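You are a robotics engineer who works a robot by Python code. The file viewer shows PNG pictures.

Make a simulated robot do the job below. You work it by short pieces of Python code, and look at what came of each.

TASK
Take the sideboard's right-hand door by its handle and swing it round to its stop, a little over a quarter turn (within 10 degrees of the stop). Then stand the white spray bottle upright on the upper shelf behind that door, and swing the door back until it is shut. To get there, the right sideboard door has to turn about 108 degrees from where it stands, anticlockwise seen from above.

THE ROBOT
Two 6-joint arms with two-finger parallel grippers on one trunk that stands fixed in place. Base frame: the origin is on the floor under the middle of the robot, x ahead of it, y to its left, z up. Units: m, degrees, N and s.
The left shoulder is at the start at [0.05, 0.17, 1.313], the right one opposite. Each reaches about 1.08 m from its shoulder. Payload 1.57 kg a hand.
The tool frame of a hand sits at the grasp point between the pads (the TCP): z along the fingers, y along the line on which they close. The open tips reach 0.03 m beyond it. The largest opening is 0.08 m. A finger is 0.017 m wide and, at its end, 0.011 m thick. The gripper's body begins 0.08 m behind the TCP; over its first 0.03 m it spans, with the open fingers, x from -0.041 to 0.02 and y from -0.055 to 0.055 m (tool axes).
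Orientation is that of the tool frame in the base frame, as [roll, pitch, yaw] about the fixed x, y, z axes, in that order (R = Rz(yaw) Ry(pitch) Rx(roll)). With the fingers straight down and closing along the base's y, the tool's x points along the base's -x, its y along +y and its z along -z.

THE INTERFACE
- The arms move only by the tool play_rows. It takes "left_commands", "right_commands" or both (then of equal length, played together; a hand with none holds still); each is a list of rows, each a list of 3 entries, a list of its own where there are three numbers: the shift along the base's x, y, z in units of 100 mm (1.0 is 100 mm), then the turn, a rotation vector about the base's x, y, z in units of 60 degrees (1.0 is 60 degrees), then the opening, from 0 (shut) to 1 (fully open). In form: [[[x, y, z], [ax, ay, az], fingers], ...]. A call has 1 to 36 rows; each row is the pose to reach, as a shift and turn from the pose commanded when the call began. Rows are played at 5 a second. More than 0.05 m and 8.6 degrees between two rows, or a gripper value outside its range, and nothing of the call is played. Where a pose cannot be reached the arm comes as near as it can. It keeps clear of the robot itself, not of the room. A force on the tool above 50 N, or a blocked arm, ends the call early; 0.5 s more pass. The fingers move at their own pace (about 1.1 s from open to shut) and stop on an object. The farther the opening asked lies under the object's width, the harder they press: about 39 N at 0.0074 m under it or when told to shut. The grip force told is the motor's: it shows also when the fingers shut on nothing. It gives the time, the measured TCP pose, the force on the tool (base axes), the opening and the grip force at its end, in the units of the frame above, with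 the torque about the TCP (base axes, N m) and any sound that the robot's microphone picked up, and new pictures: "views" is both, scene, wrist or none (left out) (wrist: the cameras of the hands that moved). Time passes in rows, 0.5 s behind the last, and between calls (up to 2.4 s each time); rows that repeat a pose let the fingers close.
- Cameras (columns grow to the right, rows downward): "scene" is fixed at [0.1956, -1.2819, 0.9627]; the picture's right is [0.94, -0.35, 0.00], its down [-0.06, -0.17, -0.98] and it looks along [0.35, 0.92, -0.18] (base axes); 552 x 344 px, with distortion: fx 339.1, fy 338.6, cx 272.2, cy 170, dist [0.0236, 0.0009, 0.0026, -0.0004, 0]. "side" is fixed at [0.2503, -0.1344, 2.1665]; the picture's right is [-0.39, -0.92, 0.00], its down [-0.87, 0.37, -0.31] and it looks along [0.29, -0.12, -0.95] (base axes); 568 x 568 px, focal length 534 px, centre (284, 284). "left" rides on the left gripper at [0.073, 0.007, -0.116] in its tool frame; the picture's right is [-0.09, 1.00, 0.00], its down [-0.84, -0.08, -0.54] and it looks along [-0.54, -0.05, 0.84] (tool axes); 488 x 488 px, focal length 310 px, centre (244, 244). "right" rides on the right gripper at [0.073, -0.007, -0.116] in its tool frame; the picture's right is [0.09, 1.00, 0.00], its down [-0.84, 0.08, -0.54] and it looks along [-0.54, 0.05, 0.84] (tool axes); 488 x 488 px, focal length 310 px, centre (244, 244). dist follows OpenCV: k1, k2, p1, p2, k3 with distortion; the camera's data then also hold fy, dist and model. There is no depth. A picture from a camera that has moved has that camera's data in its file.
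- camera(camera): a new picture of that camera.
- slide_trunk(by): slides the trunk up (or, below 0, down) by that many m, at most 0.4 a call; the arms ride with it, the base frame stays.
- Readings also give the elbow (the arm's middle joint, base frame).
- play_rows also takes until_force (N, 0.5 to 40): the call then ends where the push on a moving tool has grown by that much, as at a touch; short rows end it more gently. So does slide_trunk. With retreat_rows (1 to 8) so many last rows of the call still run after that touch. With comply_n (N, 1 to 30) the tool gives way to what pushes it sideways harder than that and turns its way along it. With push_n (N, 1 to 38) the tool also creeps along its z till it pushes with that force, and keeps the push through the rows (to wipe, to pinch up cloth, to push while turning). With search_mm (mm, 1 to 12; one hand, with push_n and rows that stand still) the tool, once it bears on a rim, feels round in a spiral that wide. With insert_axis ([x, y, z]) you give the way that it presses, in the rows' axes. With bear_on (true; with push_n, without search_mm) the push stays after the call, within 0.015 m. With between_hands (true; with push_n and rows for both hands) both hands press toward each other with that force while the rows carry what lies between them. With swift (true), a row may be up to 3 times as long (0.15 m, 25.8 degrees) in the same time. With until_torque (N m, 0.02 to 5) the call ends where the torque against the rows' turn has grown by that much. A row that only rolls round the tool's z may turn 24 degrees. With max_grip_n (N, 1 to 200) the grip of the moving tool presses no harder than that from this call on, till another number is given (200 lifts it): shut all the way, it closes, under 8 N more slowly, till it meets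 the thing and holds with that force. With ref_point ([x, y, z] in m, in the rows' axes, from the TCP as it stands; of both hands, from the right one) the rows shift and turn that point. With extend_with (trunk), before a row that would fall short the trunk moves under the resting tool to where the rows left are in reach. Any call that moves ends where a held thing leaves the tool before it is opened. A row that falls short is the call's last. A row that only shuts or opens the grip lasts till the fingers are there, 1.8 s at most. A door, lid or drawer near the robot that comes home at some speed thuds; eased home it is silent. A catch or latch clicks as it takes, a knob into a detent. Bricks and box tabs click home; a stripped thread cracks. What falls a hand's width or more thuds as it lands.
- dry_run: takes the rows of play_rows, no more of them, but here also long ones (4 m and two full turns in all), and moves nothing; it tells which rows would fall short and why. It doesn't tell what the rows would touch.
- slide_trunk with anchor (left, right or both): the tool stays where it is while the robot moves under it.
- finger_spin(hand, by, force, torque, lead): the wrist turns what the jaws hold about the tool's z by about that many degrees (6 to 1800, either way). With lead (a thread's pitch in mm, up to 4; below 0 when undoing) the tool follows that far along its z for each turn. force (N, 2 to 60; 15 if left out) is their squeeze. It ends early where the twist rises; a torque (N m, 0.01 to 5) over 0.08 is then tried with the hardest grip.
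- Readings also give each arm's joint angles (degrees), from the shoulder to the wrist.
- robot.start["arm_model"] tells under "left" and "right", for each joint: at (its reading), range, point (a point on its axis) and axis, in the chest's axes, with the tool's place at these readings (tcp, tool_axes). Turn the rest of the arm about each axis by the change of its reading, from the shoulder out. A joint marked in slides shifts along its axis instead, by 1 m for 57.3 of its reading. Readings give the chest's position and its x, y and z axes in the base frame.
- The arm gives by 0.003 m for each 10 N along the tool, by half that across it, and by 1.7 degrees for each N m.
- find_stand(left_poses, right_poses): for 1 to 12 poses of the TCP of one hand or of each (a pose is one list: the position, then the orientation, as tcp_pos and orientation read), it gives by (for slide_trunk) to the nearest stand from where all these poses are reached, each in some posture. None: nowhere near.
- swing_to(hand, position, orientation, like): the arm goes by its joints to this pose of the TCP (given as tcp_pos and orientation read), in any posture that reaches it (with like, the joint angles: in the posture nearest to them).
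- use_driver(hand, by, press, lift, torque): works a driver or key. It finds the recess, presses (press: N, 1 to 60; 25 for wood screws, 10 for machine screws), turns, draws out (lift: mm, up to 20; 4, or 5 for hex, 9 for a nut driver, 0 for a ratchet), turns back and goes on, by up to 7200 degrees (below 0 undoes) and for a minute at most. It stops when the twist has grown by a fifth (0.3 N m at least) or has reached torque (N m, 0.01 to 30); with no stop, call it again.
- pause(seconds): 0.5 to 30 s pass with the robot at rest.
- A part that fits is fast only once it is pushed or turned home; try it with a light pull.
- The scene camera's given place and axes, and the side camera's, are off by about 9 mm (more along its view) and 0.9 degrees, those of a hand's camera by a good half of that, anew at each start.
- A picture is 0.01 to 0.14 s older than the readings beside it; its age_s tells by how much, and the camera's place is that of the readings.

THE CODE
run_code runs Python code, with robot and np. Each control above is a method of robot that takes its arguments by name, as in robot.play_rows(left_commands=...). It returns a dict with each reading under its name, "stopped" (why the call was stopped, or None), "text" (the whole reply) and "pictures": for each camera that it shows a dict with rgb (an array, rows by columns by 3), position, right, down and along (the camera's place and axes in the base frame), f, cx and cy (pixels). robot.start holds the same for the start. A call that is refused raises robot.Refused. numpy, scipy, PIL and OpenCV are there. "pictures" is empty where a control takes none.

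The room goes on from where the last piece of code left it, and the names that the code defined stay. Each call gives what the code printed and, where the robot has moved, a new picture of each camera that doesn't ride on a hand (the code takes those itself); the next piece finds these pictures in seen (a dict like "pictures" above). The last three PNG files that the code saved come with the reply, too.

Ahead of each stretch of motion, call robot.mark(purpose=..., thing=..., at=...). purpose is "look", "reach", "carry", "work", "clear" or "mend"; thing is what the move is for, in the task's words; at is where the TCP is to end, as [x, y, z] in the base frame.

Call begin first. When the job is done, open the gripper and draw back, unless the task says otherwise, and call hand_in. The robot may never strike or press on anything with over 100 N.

Request:
begin()

```text
The code runs in /workdir/runs/start0.
time_s: 0.0
left_tcp_pos: [0.7938, 0.1697, 1.0916]
left_orientation: [-180.0, -0.1, 180.0]
left_ft_force: [-0.2, -0.2, 0.2]
left_moment: [0.02, 0.0, -0.04]
left_gripper_width: 0.0799
left_gripper_force: 0.0
left_joint angles: [0.0, 0.0, 9.3, 10.3, 0.0, -90.0, 0.0]
left_elbow: [0.6947, 0.1687, 1.3132]
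right_tcp_pos: [0.4025, -0.509, 1.0917]
right_orientation: [180.0, 0.1, 180.0]
right_ft_force: [0.8, 0.1, 0.6]
right_moment: [-0.01, 0.04, -0.03]
right_gripper_width: 0.0798
right_gripper_force: 0.1
right_joint angles: [43.9, 0.0, 2.5, 2.5, 0.0, -90.0, -43.9]
right_elbow: [0.3279, -0.4419, 1.3136]
trunk travel left (down, up): [-0.818, 0.152]
chest position: [0.0014, -0.0009, 1.3121]
chest axes: [[1.0, 0.0, -0.0004], [0.0, 1.0, 0.0005], [0.0004, -0.0005, 1.0]]
at 0 s; pictures: scene, side
```

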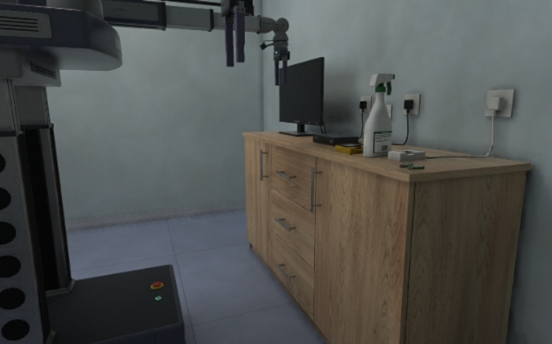

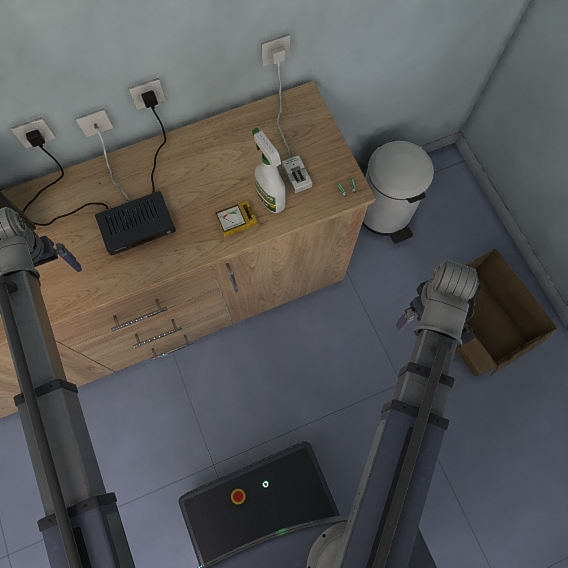

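```python
import json, cv2
from PIL import Image
s=robot.start
print(s.keys())
print(json.dumps(s['arm_model'],indent=0,default=str)[:6000])
print(s['text'])
for k,p in s['pictures'].items():
    print(k,{a:b for a,b in p.items() if a!='rgb'})
P={}
for c in ['scene','side','left','right']:
    r=robot.camera(camera=c)
    P[c]=r['pictures'][c]
    print(c,{a:b for a,b in P[c].items() if a!='rgb'})
def save(p,name,scale=2,box=None):
    im=Image.fromarray(p['rgb'] if isinstance(p,dict) else p)
    if box: im=im.crop(box)
    im=im.resize((int(im.width*scale),int(im.height*scale)),Image.LANCZOS)
    im.save(name)
save(P['scene'],'scene.png',3)
save(P['side'],'side.png',2.5)
save(np.hstack([P['left']['rgb'],P['right']['rgb']]),'wr.png',1.6)
```

```text
dict_keys(['stopped', 'text', 'time_s', 'left_tcp_pos', 'left_orientation', 'left_ft_force', 'left_moment', 'left_gripper_width', 'left_gripper_force', 'left_joint angles', 'left_elbow', 'right_tcp_pos', 'right_orientation', 'right_ft_force', 'right_moment', 'right_gripper_width', 'right_gripper_force', 'right_joint angles', 'right_elbow', 'trunk travel left (down, up)', 'chest position', 'chest axes', 'pictures', 'arm_model'])
{
"left": {
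"at": [
0.0,
0.0,
9.29,
10.33,
0.0,
-90.0,
0.0
],
"range": [
[
-107.0,
107.0
],
[
0.0,
0.0
],
[
0.0,
14.0
],
[
0.0,
14.0
],
[
-164.0,
164.0
],
[
-115.0,
115.0
],
[
-172.0,
172.0
]
],
"point": [
[
0.0495,
0.1706,
-0.1094
],
[
0.0494,
0.1706,
0.0006
],
[
0.4916,
0.1706,
0.0008
],
[
0.692,
0.1706,
0.0009
],
[
0.692,
0.1706,
0.0009
],
[
0.792,
0.1706,
0.0009
],
[
0.792,
0.1706,
-0.0641
]
],
"axis": [
[
-0.0004,
0.0005,
1.0
],
[
0.0,
0.0,
0.0
],
[
1.0,
0.0,
0.0004
],
[
1.0,
0.0,
0.0004
],
[
-1.0,
0.0,
-0.0004
],
[
0.0,
-1.0,
0.0004
],
[
-0.0004,
0.0004,
1.0
]
],
"slides": [
false,
false,
true,
true,
false,
false,
false
],
"tcp": [
0.7921,
0.1705,
-0.2191
],
"tool_axes": [
[
-1.0,
0.0,
-0.0004
],
[
0.0,
1.0,
-0.0004
],
[
0.0004,
-0.0004,
-1.0
]
]
},
"right": {
"at": [
43.94,
0.0,
2.52,
2.52,
-0.03,
-89.96,
-43.92
],
"range": [
[
-107.0,
107.0
],
[
0.0,
0.0
],
[
0.0,
14.0
],
[
0.0,
14.0
],
[
-164.0,
164.0
],
[
-115.0,
115.0
],
[
-172.0,
172.0
]
],
"point": [
[
0.0495,
-0.1694,
-0.1092
],
[
0.0494,
-0.1694,
0.0008
],
[
0.2827,
-0.3942,
0.001
],
[
0.3288,
-0.4386,
0.001
],
[
0.3288,
-0.4386,
0.001
],
[
0.4008,
-0.508,
0.0011
],
[
0.4009,
-0.5081,
-0.0639
]
],
"axis": [
[
0.0004,
-0.0005,
-1.0
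],
[
0.0,
0.0,
0.0
],
[
0.7201,
-0.6939,
0.0006
],
[
0.7201,
-0.6939,
0.0006
],
[
0.7201,
-0.6939,
0.0006
],
[
-0.6938,
-0.7201,
0.0006
],
[
0.0006,
-0.0014,
-1.0
]
],
"slides": [
false,
false,
true,
true,
false,
false,
false
],
"tcp": [
0.401,
-0.5083,
-0.2189
],
"tool_axes": [
[
-1.0,
0.0003,
-0.0006
],
[
0.0003,
1.0,
-0.0014
],
[
0.0006,
-0.0014,
-1.0
]
]
}
}
time_s: 0.0
left_tcp_pos: [0.7938, 0.1697, 1.0916]
left_orientation: [-180.0, -0.1, 180.0]
left_ft_force: [-0.2, -0.2, 0.2]
left_moment: [0.02, 0.0, -0.04]
left_gripper_width: 0.0799
left_gripper_force: 0.0
left_joint angles: [0.0, 0.0, 9.3, 10.3, 0.0, -90.0, 0.0]
left_elbow: [0.6947, 0.1687, 1.3132]
right_tcp_pos: [0.4025, -0.509, 1.0917]
right_orientation: [180.0, 0.1, 180.0]
right_ft_force: [0.8, 0.1, 0.6]
right_moment: [-0.01, 0.04, -0.03]
right_gripper_width: 0.0798
right_gripper_force: 0.1
right_joint angles: [43.9, 0.0, 2.5, 2.5, 0.0, -90.0, -43.9]
right_elbow: [0.3279, -0.4419, 1.3136]
trunk travel left (down, up): [-0.818, 0.152]
chest position: [0.0014, -0.0009, 1.3121]
chest axes: [[1.0, 0.0, -0.0004], [0.0, 1.0, 0.0005], [0.0004, -0.0005, 1.0]]
scene {'position': array([ 0.1956, -1.2819,  0.9627]), 'right': array([ 0.9352, -0.3542,  0.    ]), 'down': array([-0.0631, -0.1665, -0.984 ]), 'along': array([ 0.3486,  0.9202, -0.178 ]), 'f': 339.1, 'cx': 272.2, 'cy': 170.0, 'fy': 338.6, 'dist': array([ 0.0236,  0.0009,  0.0026, -0.0004,  0.    ]), 'model': 'radial', 'age_s': 0.08}
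right {'position': array([ 0.3286, -0.5168,  1.208 ]), 'right': array([-0.0915,  0.9958, -0.001 ]), 'down': array([0.8374, 0.0775, 0.541 ]), 'along': array([ 0.5389,  0.0486, -0.841 ]), 'f': 310.5, 'cx': 244.0, 'cy': 244.0, 'age_s': 0.023}
left {'position': array([0.7206, 0.1758, 1.208 ]), 'right': array([0.0926, 0.9957, 0.001 ]), 'down': array([ 0.8374, -0.0784,  0.541 ]), 'along': array([ 0.5387, -0.0493, -0.8411]), 'f': 310.5, 'cx': 244.0, 'cy': 244.0, 'age_s': 0.05}
side {'position': array([ 0.2503, -0.1344,  2.1665]), 'right': array([-0.3881, -0.9216,  0.    ]), 'down': array([-0.8749,  0.3684, -0.3144]), 'along': array([ 0.2898, -0.122 , -0.9493]), 'f': 533.8, 'cx': 284.0, 'cy': 284.0, 'age_s': 0.076}
scene {'position': array([ 0.1956, -1.2819,  0.9627]), 'right': array([ 0.9352, -0.3542,  0.    ]), 'down': array([-0.0631, -0.1665, -0.984 ]), 'along': array([ 0.3486,  0.9202, -0.178 ]), 'f': 339.1, 'cx': 272.2, 'cy': 170.0, 'fy': 338.6, 'dist': array([ 0.0236,  0.0009,  0.0026, -0.0004,  0.    ]), 'model': 'radial', 'age_s': 0.08}
side {'position': array([ 0.2503, -0.1344,  2.1665]), 'right': array([-0.3881, -0.9216,  0.    ]), 'down': array([-0.8749,  0.3684, -0.3144]), 'along': array([ 0.2898, -0.122 , -0.9493]), 'f': 533.8, 'cx': 284.0, 'cy': 284.0, 'age_s': 0.076}
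left {'position': array([0.7206, 0.1758, 1.208 ]), 'right': array([0.0926, 0.9957, 0.001 ]), 'down': array([ 0.8374, -0.0784,  0.541 ]), 'along': array([ 0.5387, -0.0493, -0.8411]), 'f': 310.5, 'cx': 244.0, 'cy': 244.0, 'age_s': 0.05}
right {'position': array([ 0.3286, -0.5168,  1.208 ]), 'right': array([-0.0915,  0.9958, -0.001 ]), 'down': array([0.8374, 0.0775, 0.541 ]), 'along': array([ 0.5389,  0.0486, -0.841 ]), 'f': 310.5, 'cx': 244.0, 'cy': 244.0, 'age_s': 0.023}
at 0 s; pictures: scene.png, side.png, wr.png
```

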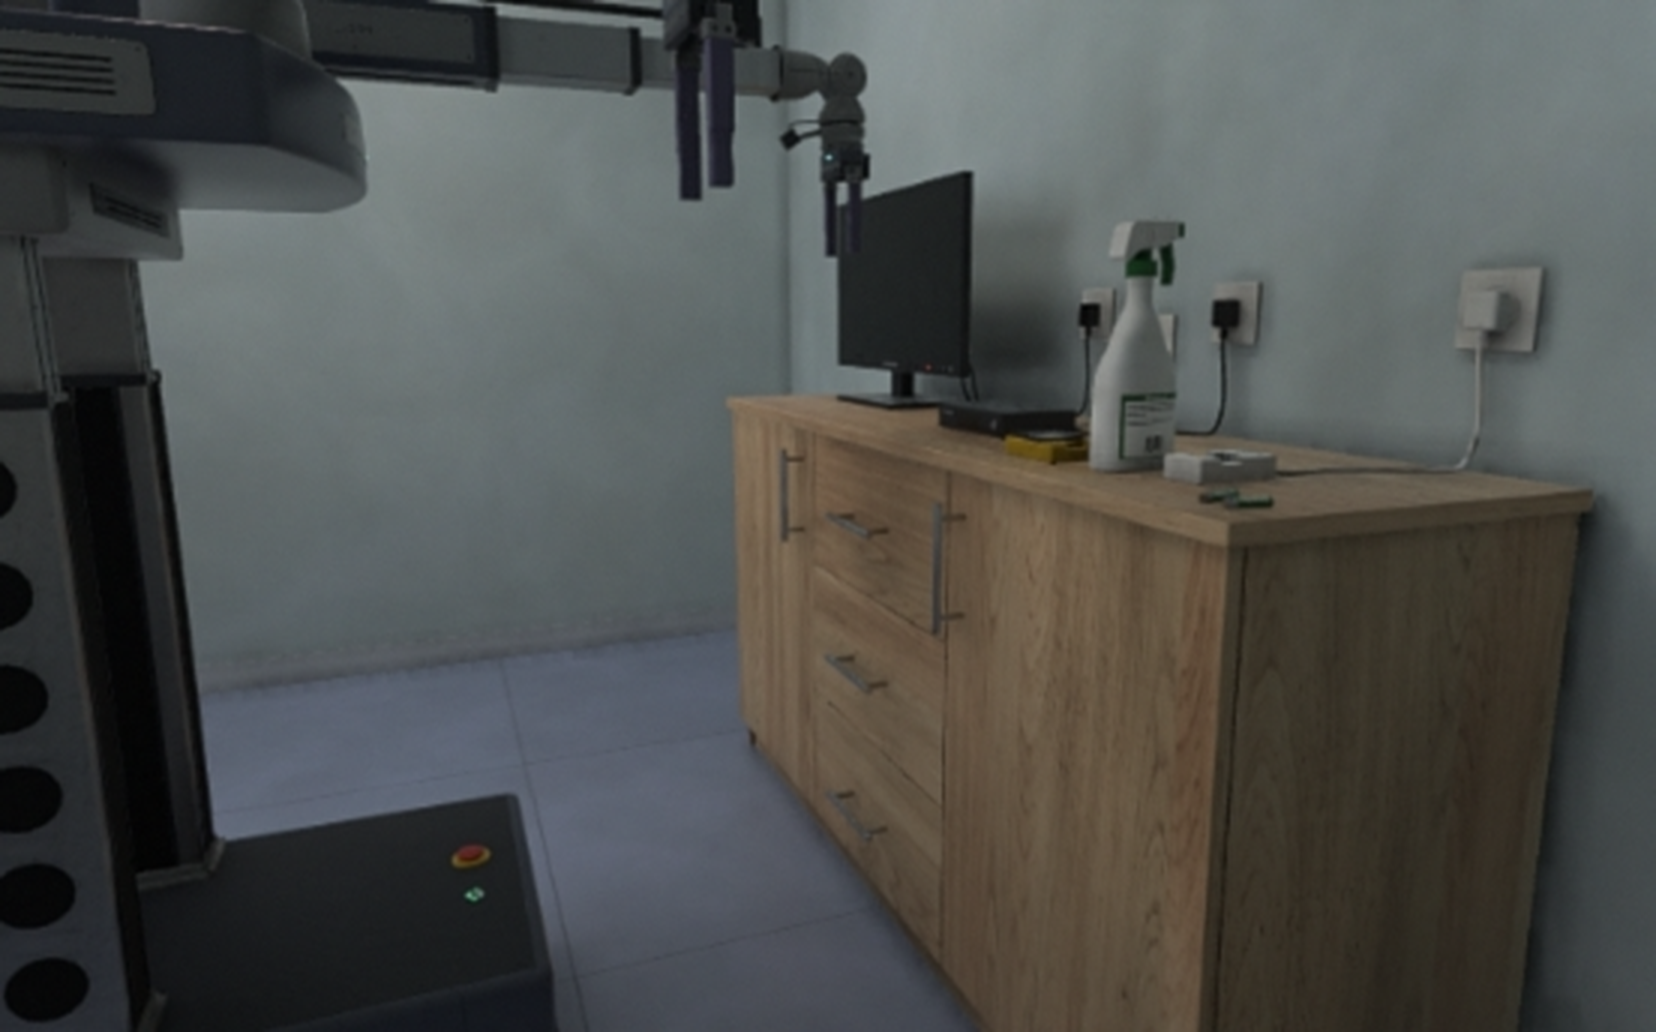

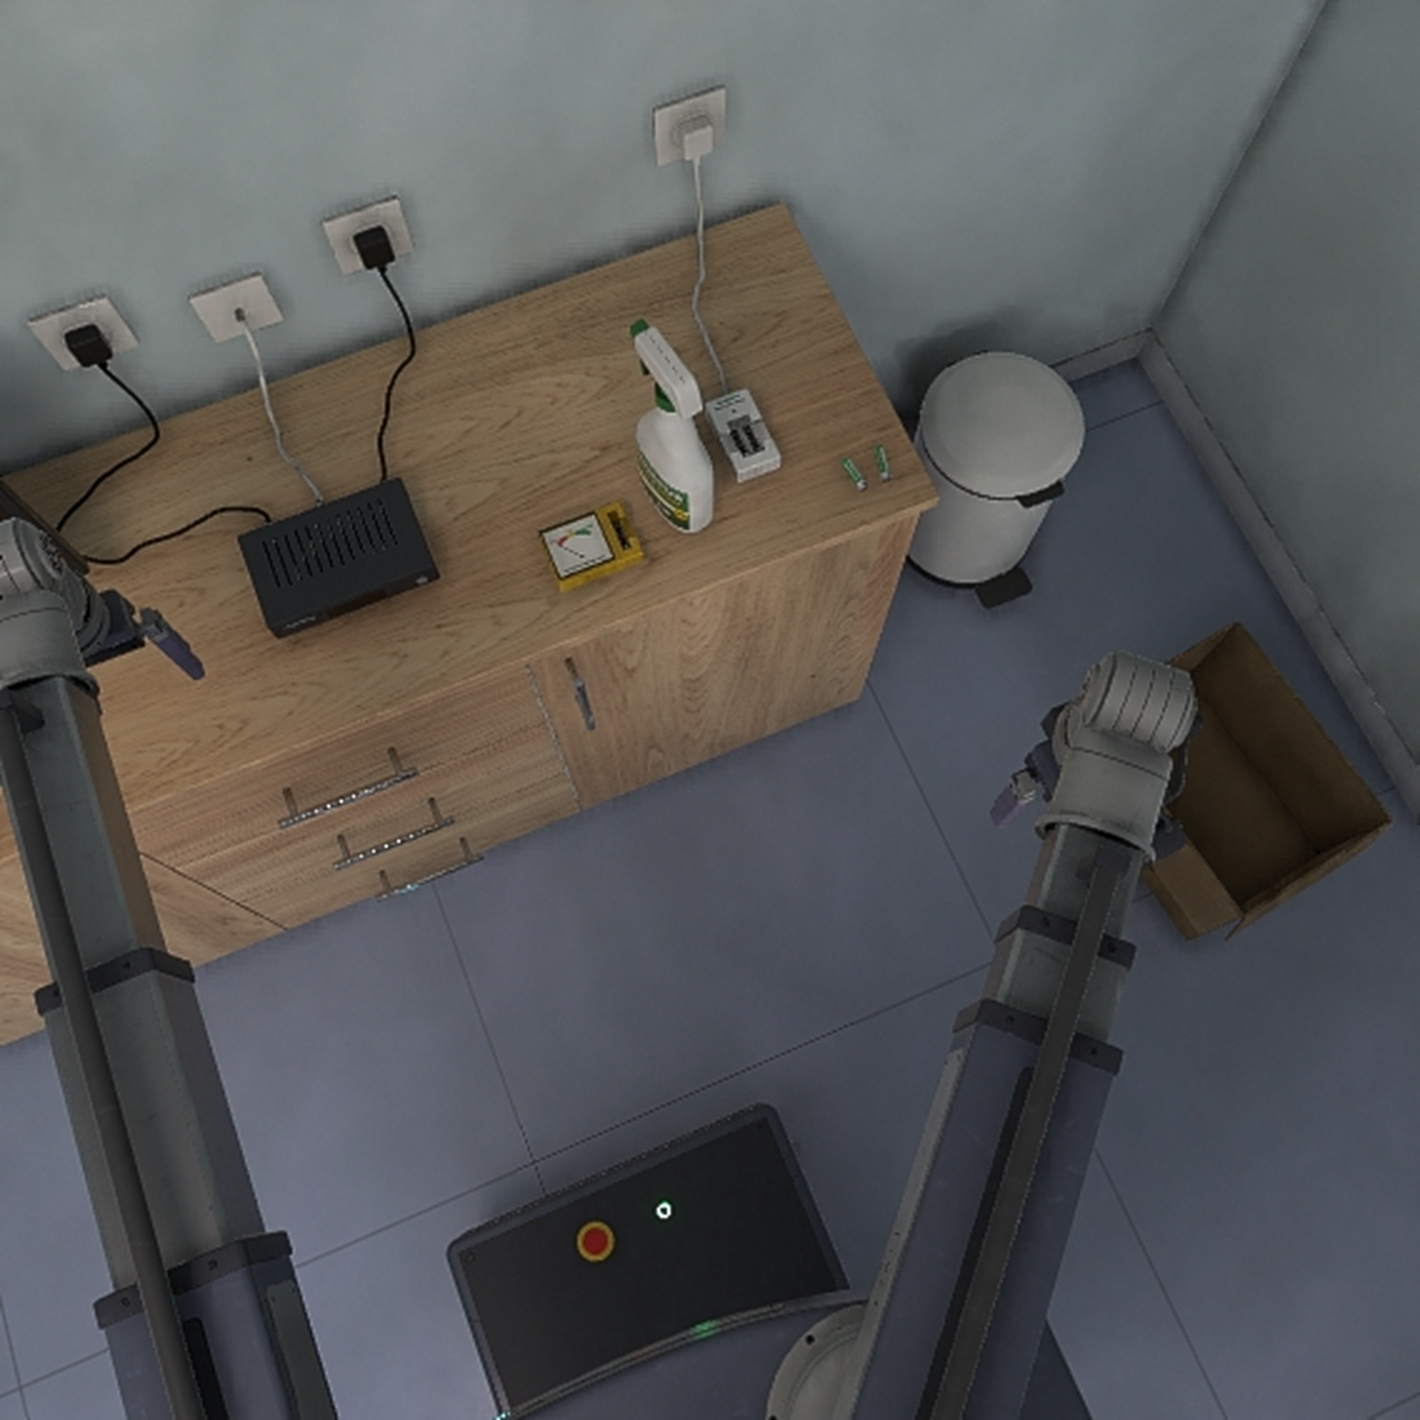

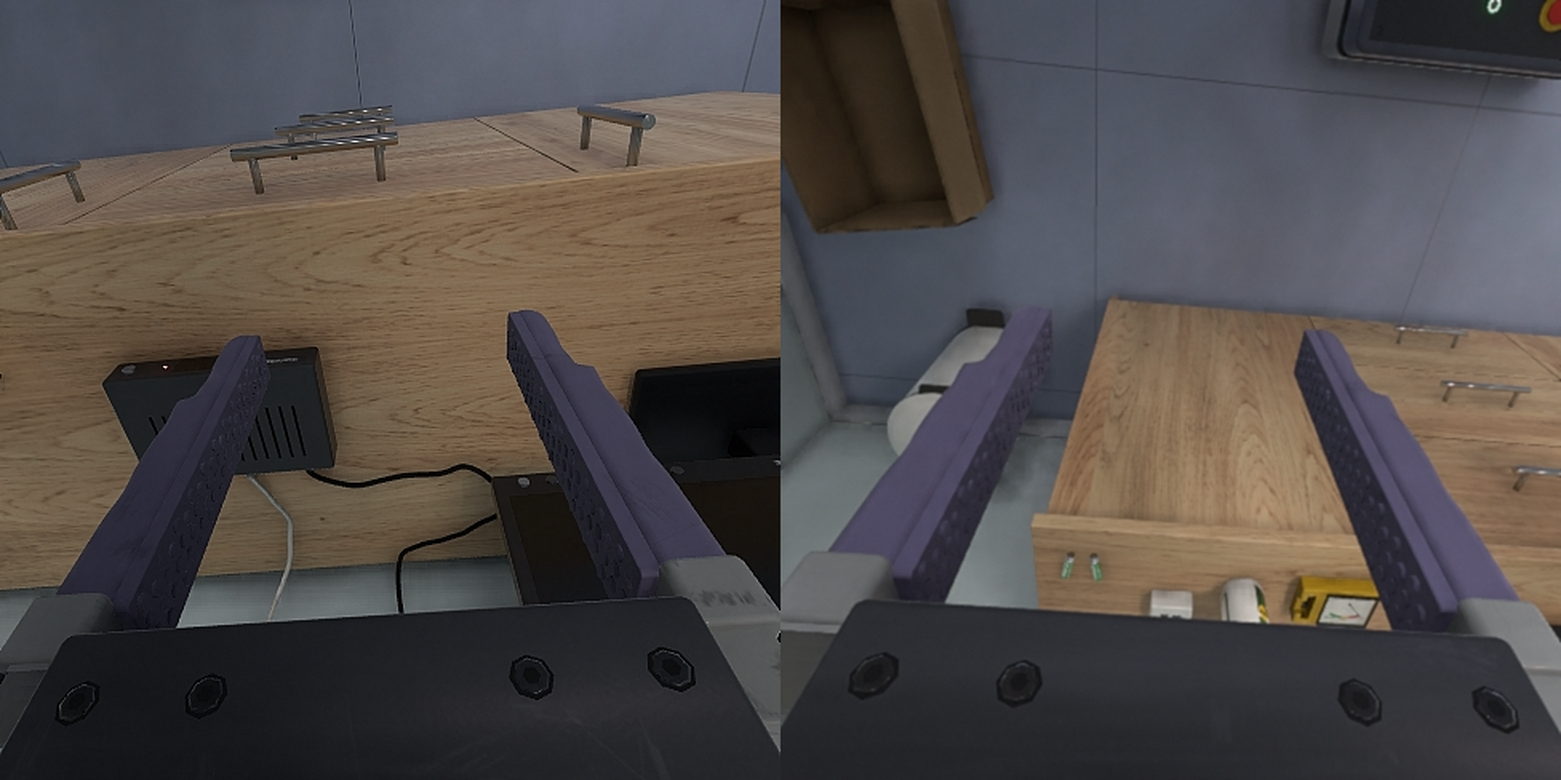

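```python
from PIL import ImageDraw
def ray(p,u,v):
    if 'dist' in p:
        K=np.array([[p['f'],0,p['cx']],[0,p.get('fy',p['f']),p['cy']],[0,0,1]])
        x,y=cv2.undistortPoints(np.array([[[u,v]]],float),K,np.array(p['dist'],float))[0,0]
    else:
        x=(u-p['cx'])/p['f'];y=(v-p['cy'])/p['f']
    d=np.array(p['along'])+x*np.array(p['right'])+y*np.array(p['down'])
    return np.array(p['position'],float),d/np.linalg.norm(d)
def proj(p,X):
    d=np.array(X,float)-p['position']
    c=np.array([d@p['right'],d@p['down'],d@p['along']])
    if 'dist' in p:
        K=np.array([[p['f'],0,p['cx']],[0,p.get('fy',p['f']),p['cy']],[0,0,1]])
        return cv2.projectPoints(c[None],np.zeros(3),np.zeros(3),K,np.array(p['dist'],float))[0].ravel()
    return np.array([p['cx']+p['f']*c[0]/c[2],p['cy']+p['f']*c[1]/c[2]])
def tri(*obs):
    A=np.zeros((3,3));b=np.zeros(3);rs=[]
    for p,u,v in obs:
        o,d=ray(p,u,v);M=np.eye(3)-np.outer(d,d);A+=M;b+=M@o;rs.append((o,M))
    X=np.linalg.solve(A,b)
    return X,[round(float(np.linalg.norm(M@(X-o))),4) for o,M in rs]
def onplane(p,u,v,ax,val):
    o,d=ray(p,u,v);return o+d*(val-o[ax])/d[ax]
def crop(p,box,scale,step=10):
    rgb=p['rgb'] if isinstance(p,dict) else p
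    im=Image.fromarray(rgb).crop(box)
    im=im.resize((im.width*scale,im.height*scale),Image.BICUBIC)
    d=ImageDraw.Draw(im)
    for u in range((box[0]//step+1)*step,box[2],step):
        x=(u-box[0])*scale; d.line([(x,0),(x,8)],fill='yellow'); d.text((x+2,8),str(u),fill='yellow')
    for v in range((box[1]//step+1)*step,box[3],step):
        y=(v-box[1])*scale; d.line([(0,y),(8,y)],fill='yellow'); d.text((10,y-4),str(v),fill='yellow')
    return im
np.set_printoptions(precision=4,suppress=True)
crop(P['scene'],(295,60,445,230),8).save('a.png')
crop(P['side'],(200,115,390,335),6).save('b.png')
crop(P['right'],(140,170,400,410),5).save('c.png')
```

```text
at 0 s; pictures: a.png, b.png, c.png
```

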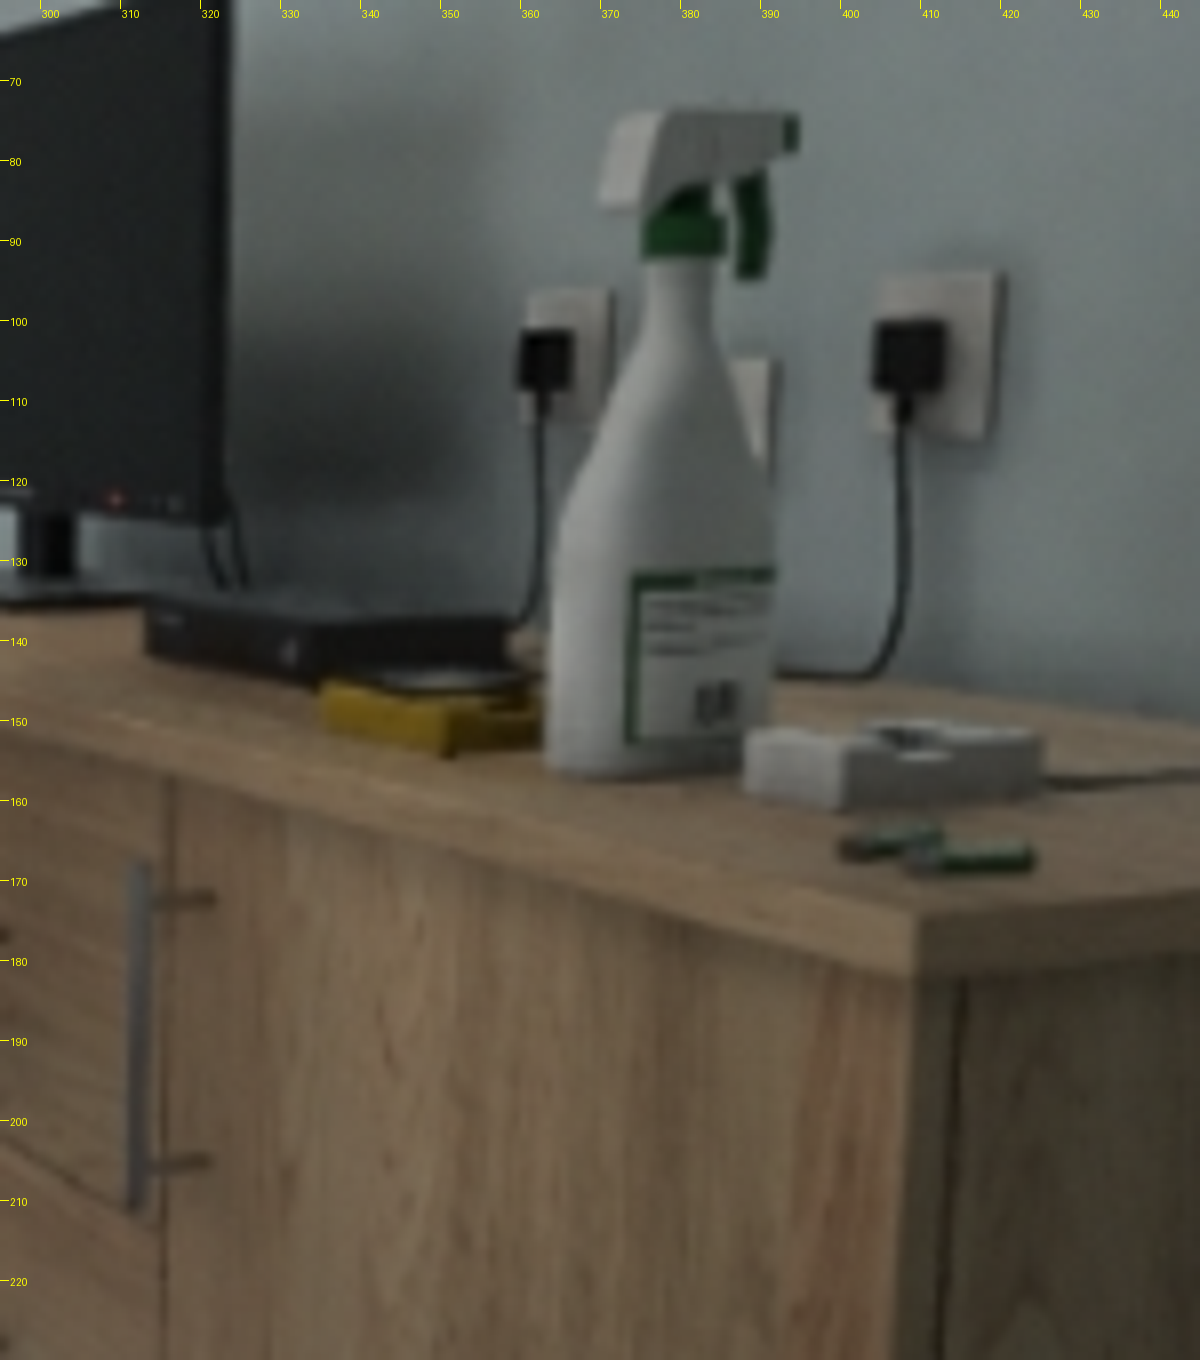

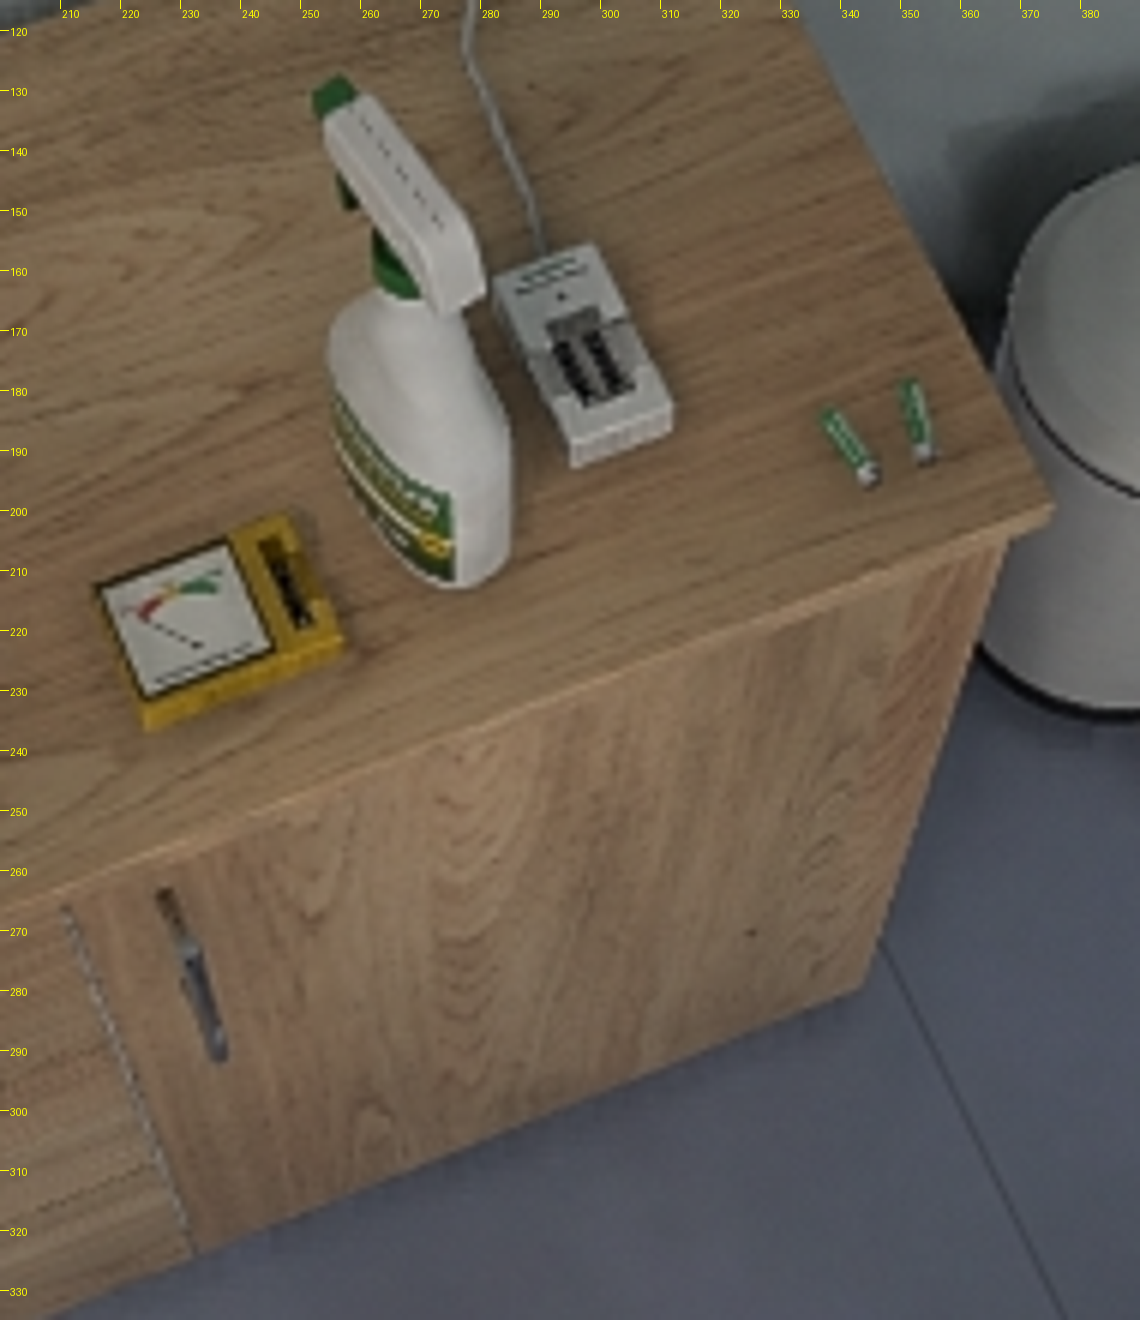

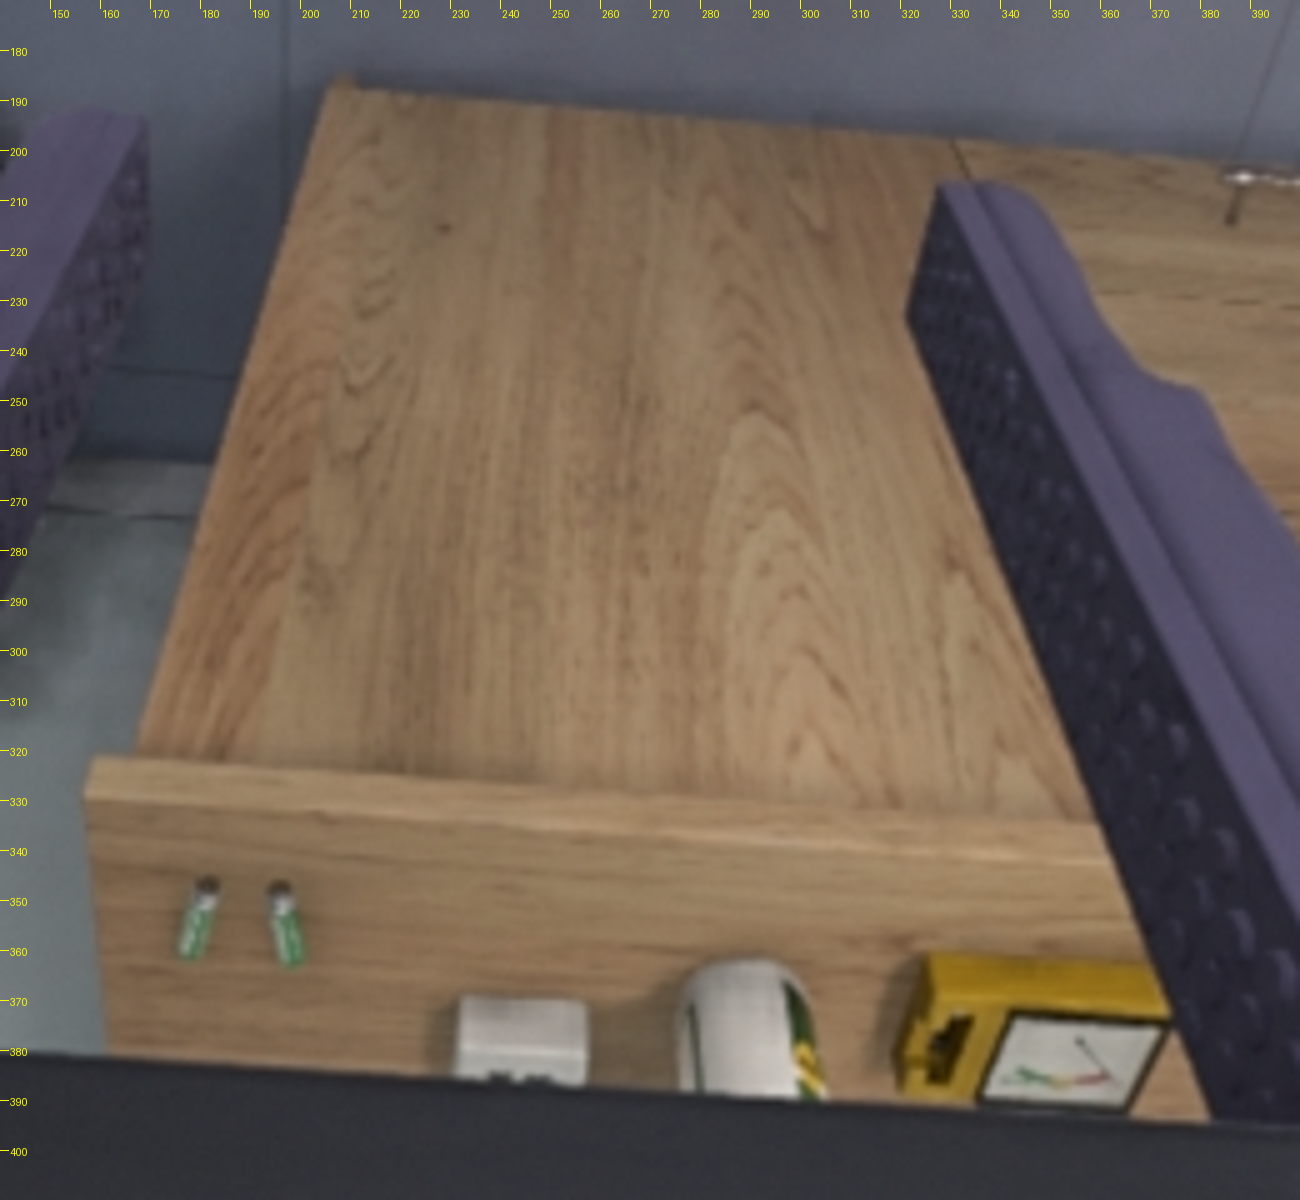

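```python
crop(P['scene'],(235,120,335,300),7).save('a.png')
crop(P['side'],(50,180,250,380),6).save('b.png')
crop(P['left'],(0,40,300,310),5).save('c.png')
```

```text
at 0 s; pictures: a.png, b.png, c.png
```

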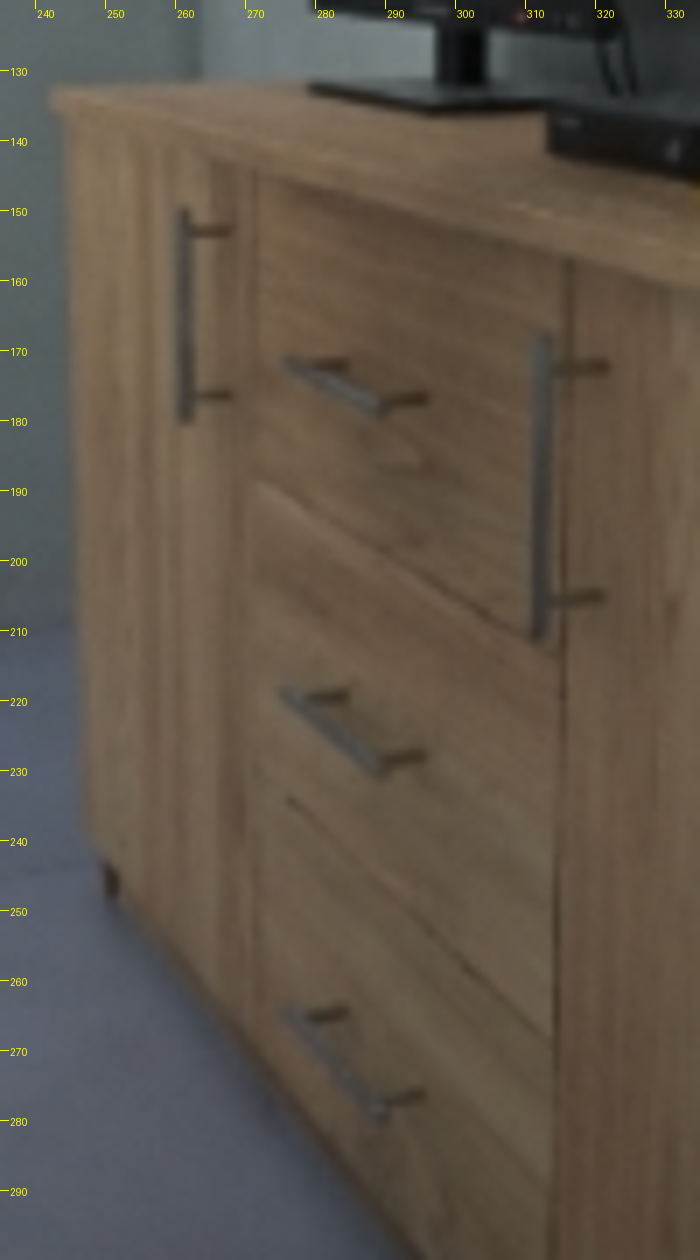

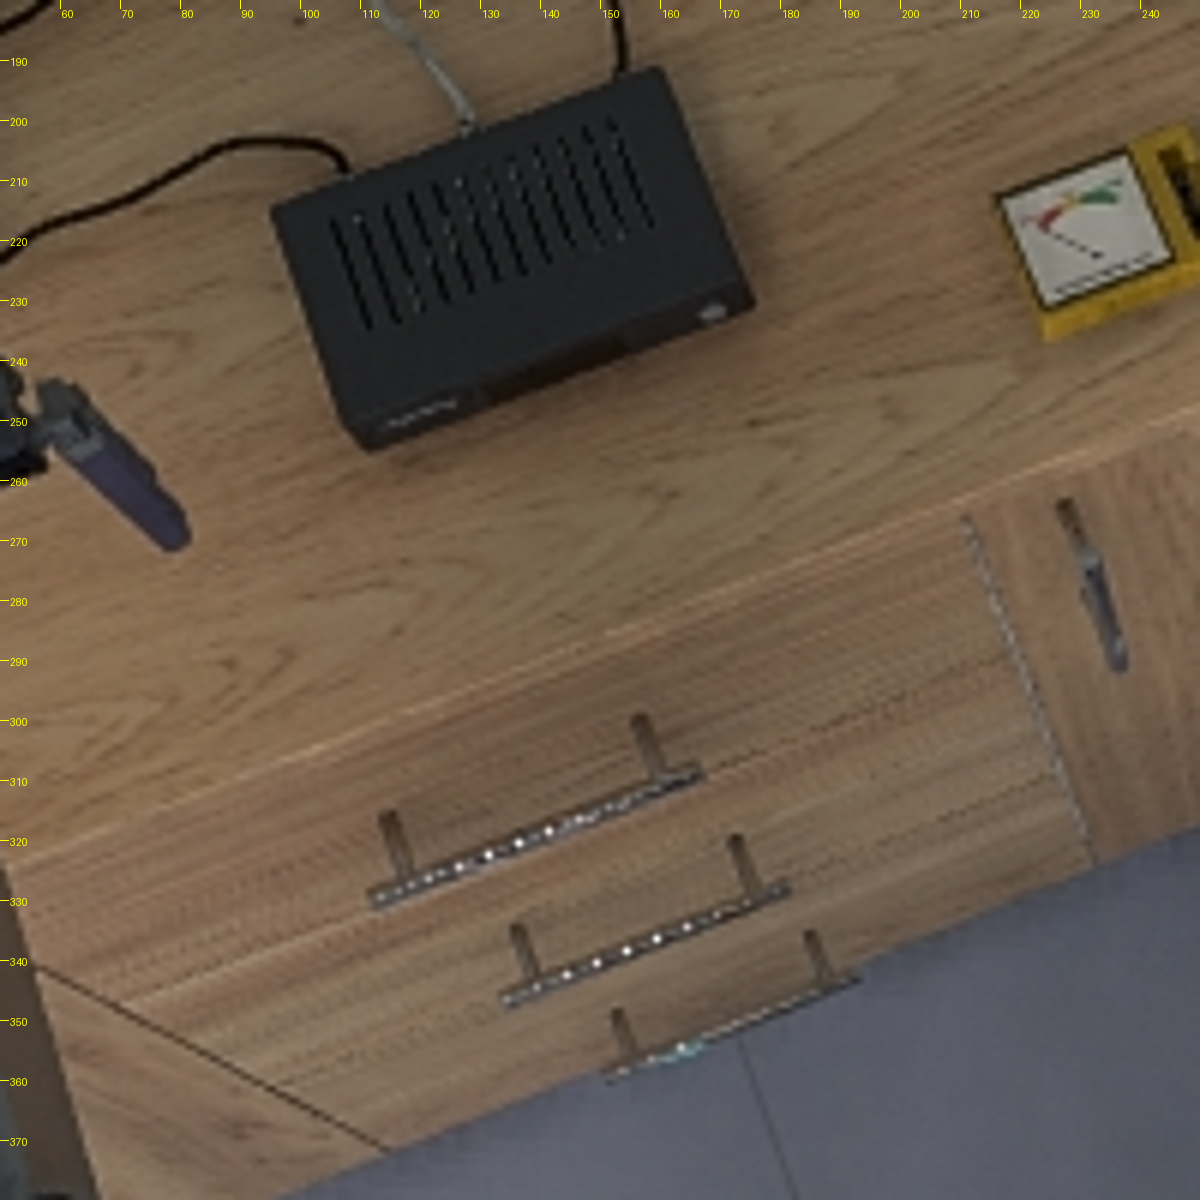

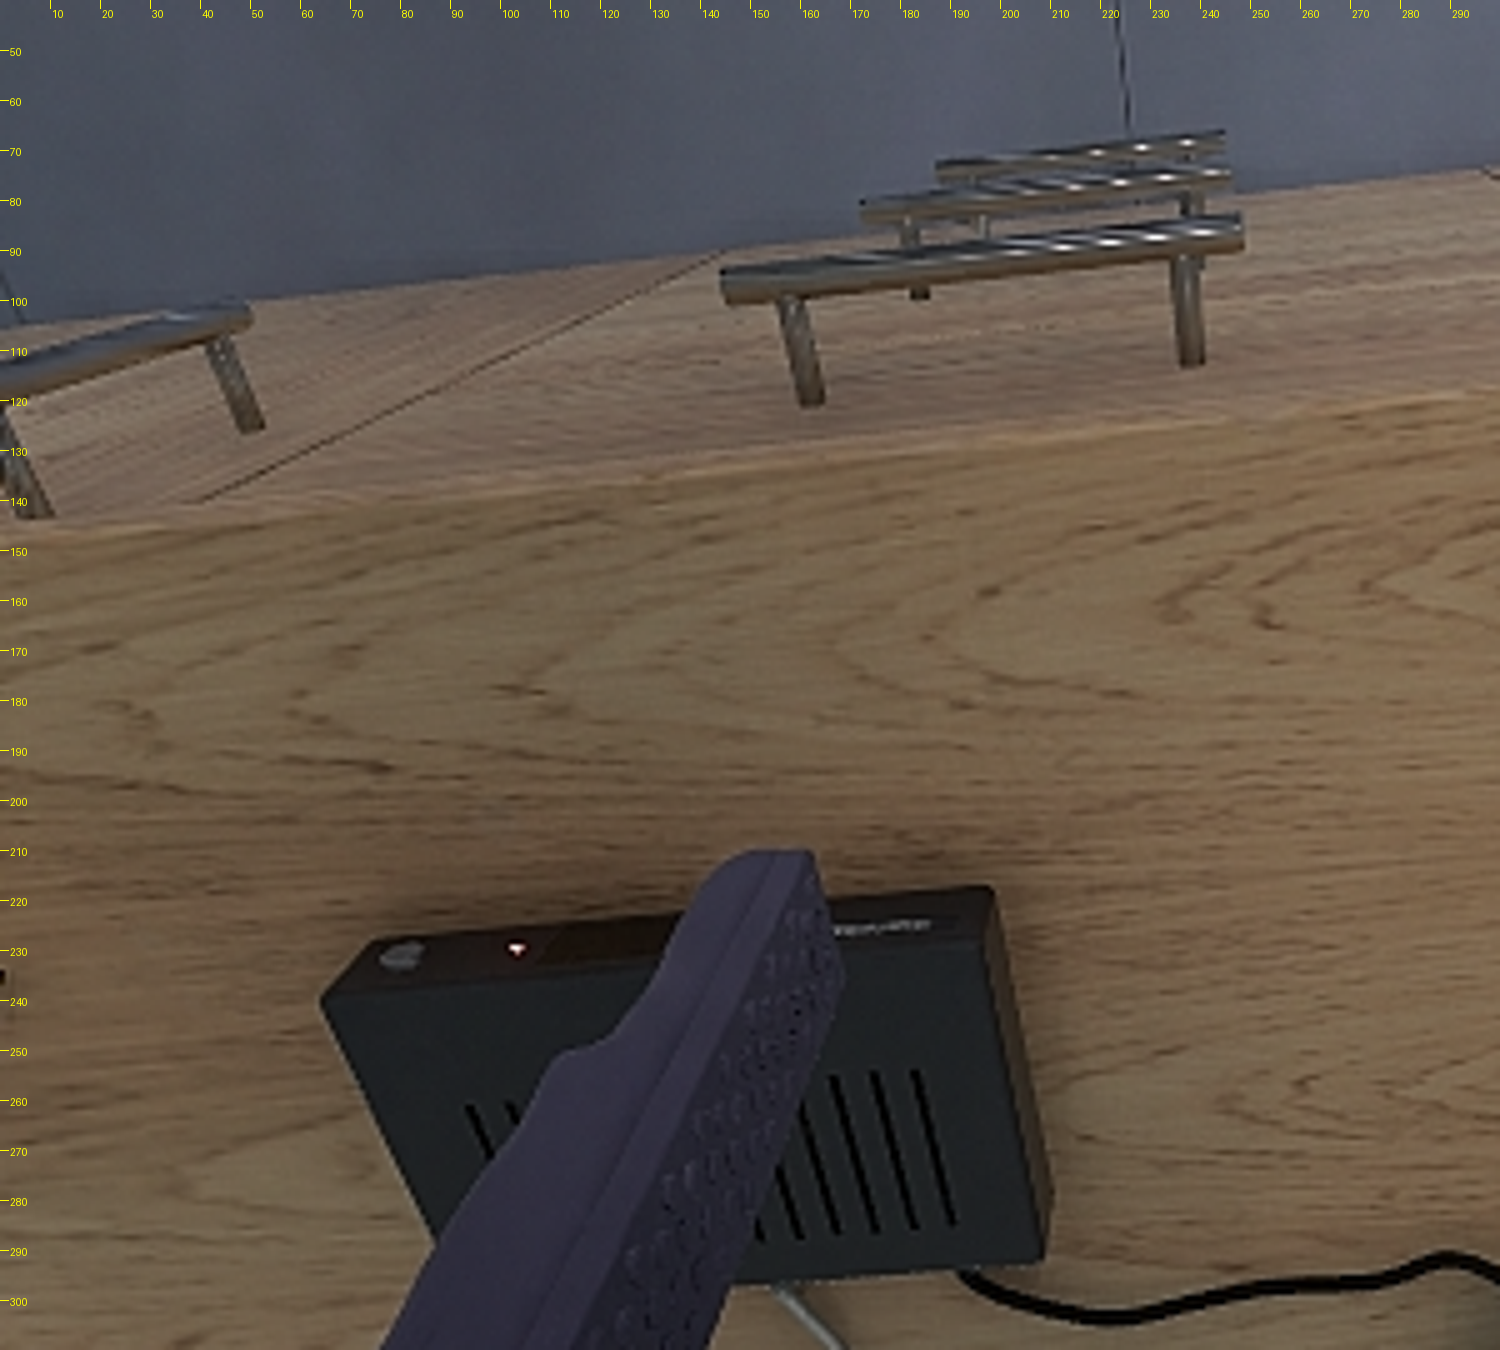

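```python
crop(P['right'],(320,0,488,330),4).save('a.png')
im=Image.new('RGB',(1500,800))
im.paste(crop(P['scene'],(215,0,300,100),8),(0,0))
im.paste(crop(P['scene'],(130,255,200,335),8),(700,0))
im.save('b.png')
im=Image.new('RGB',(1600,900))
im.paste(crop(P['side'],(170,430,350,530),5),(0,0))
im.paste(crop(P['side'],(385,295,435,345),8),(0,500))
im.paste(crop(P['left'],(340,50,430,120),7),(920,0))
im.paste(crop(P['scene'],(480,80,545,180),4),(920,500))
im.paste(crop(P['side'],(250,25,330,100),5),(450,500))
im.save('c.png')
```

```text
at 0 s; pictures: a.png, b.png, c.png
```

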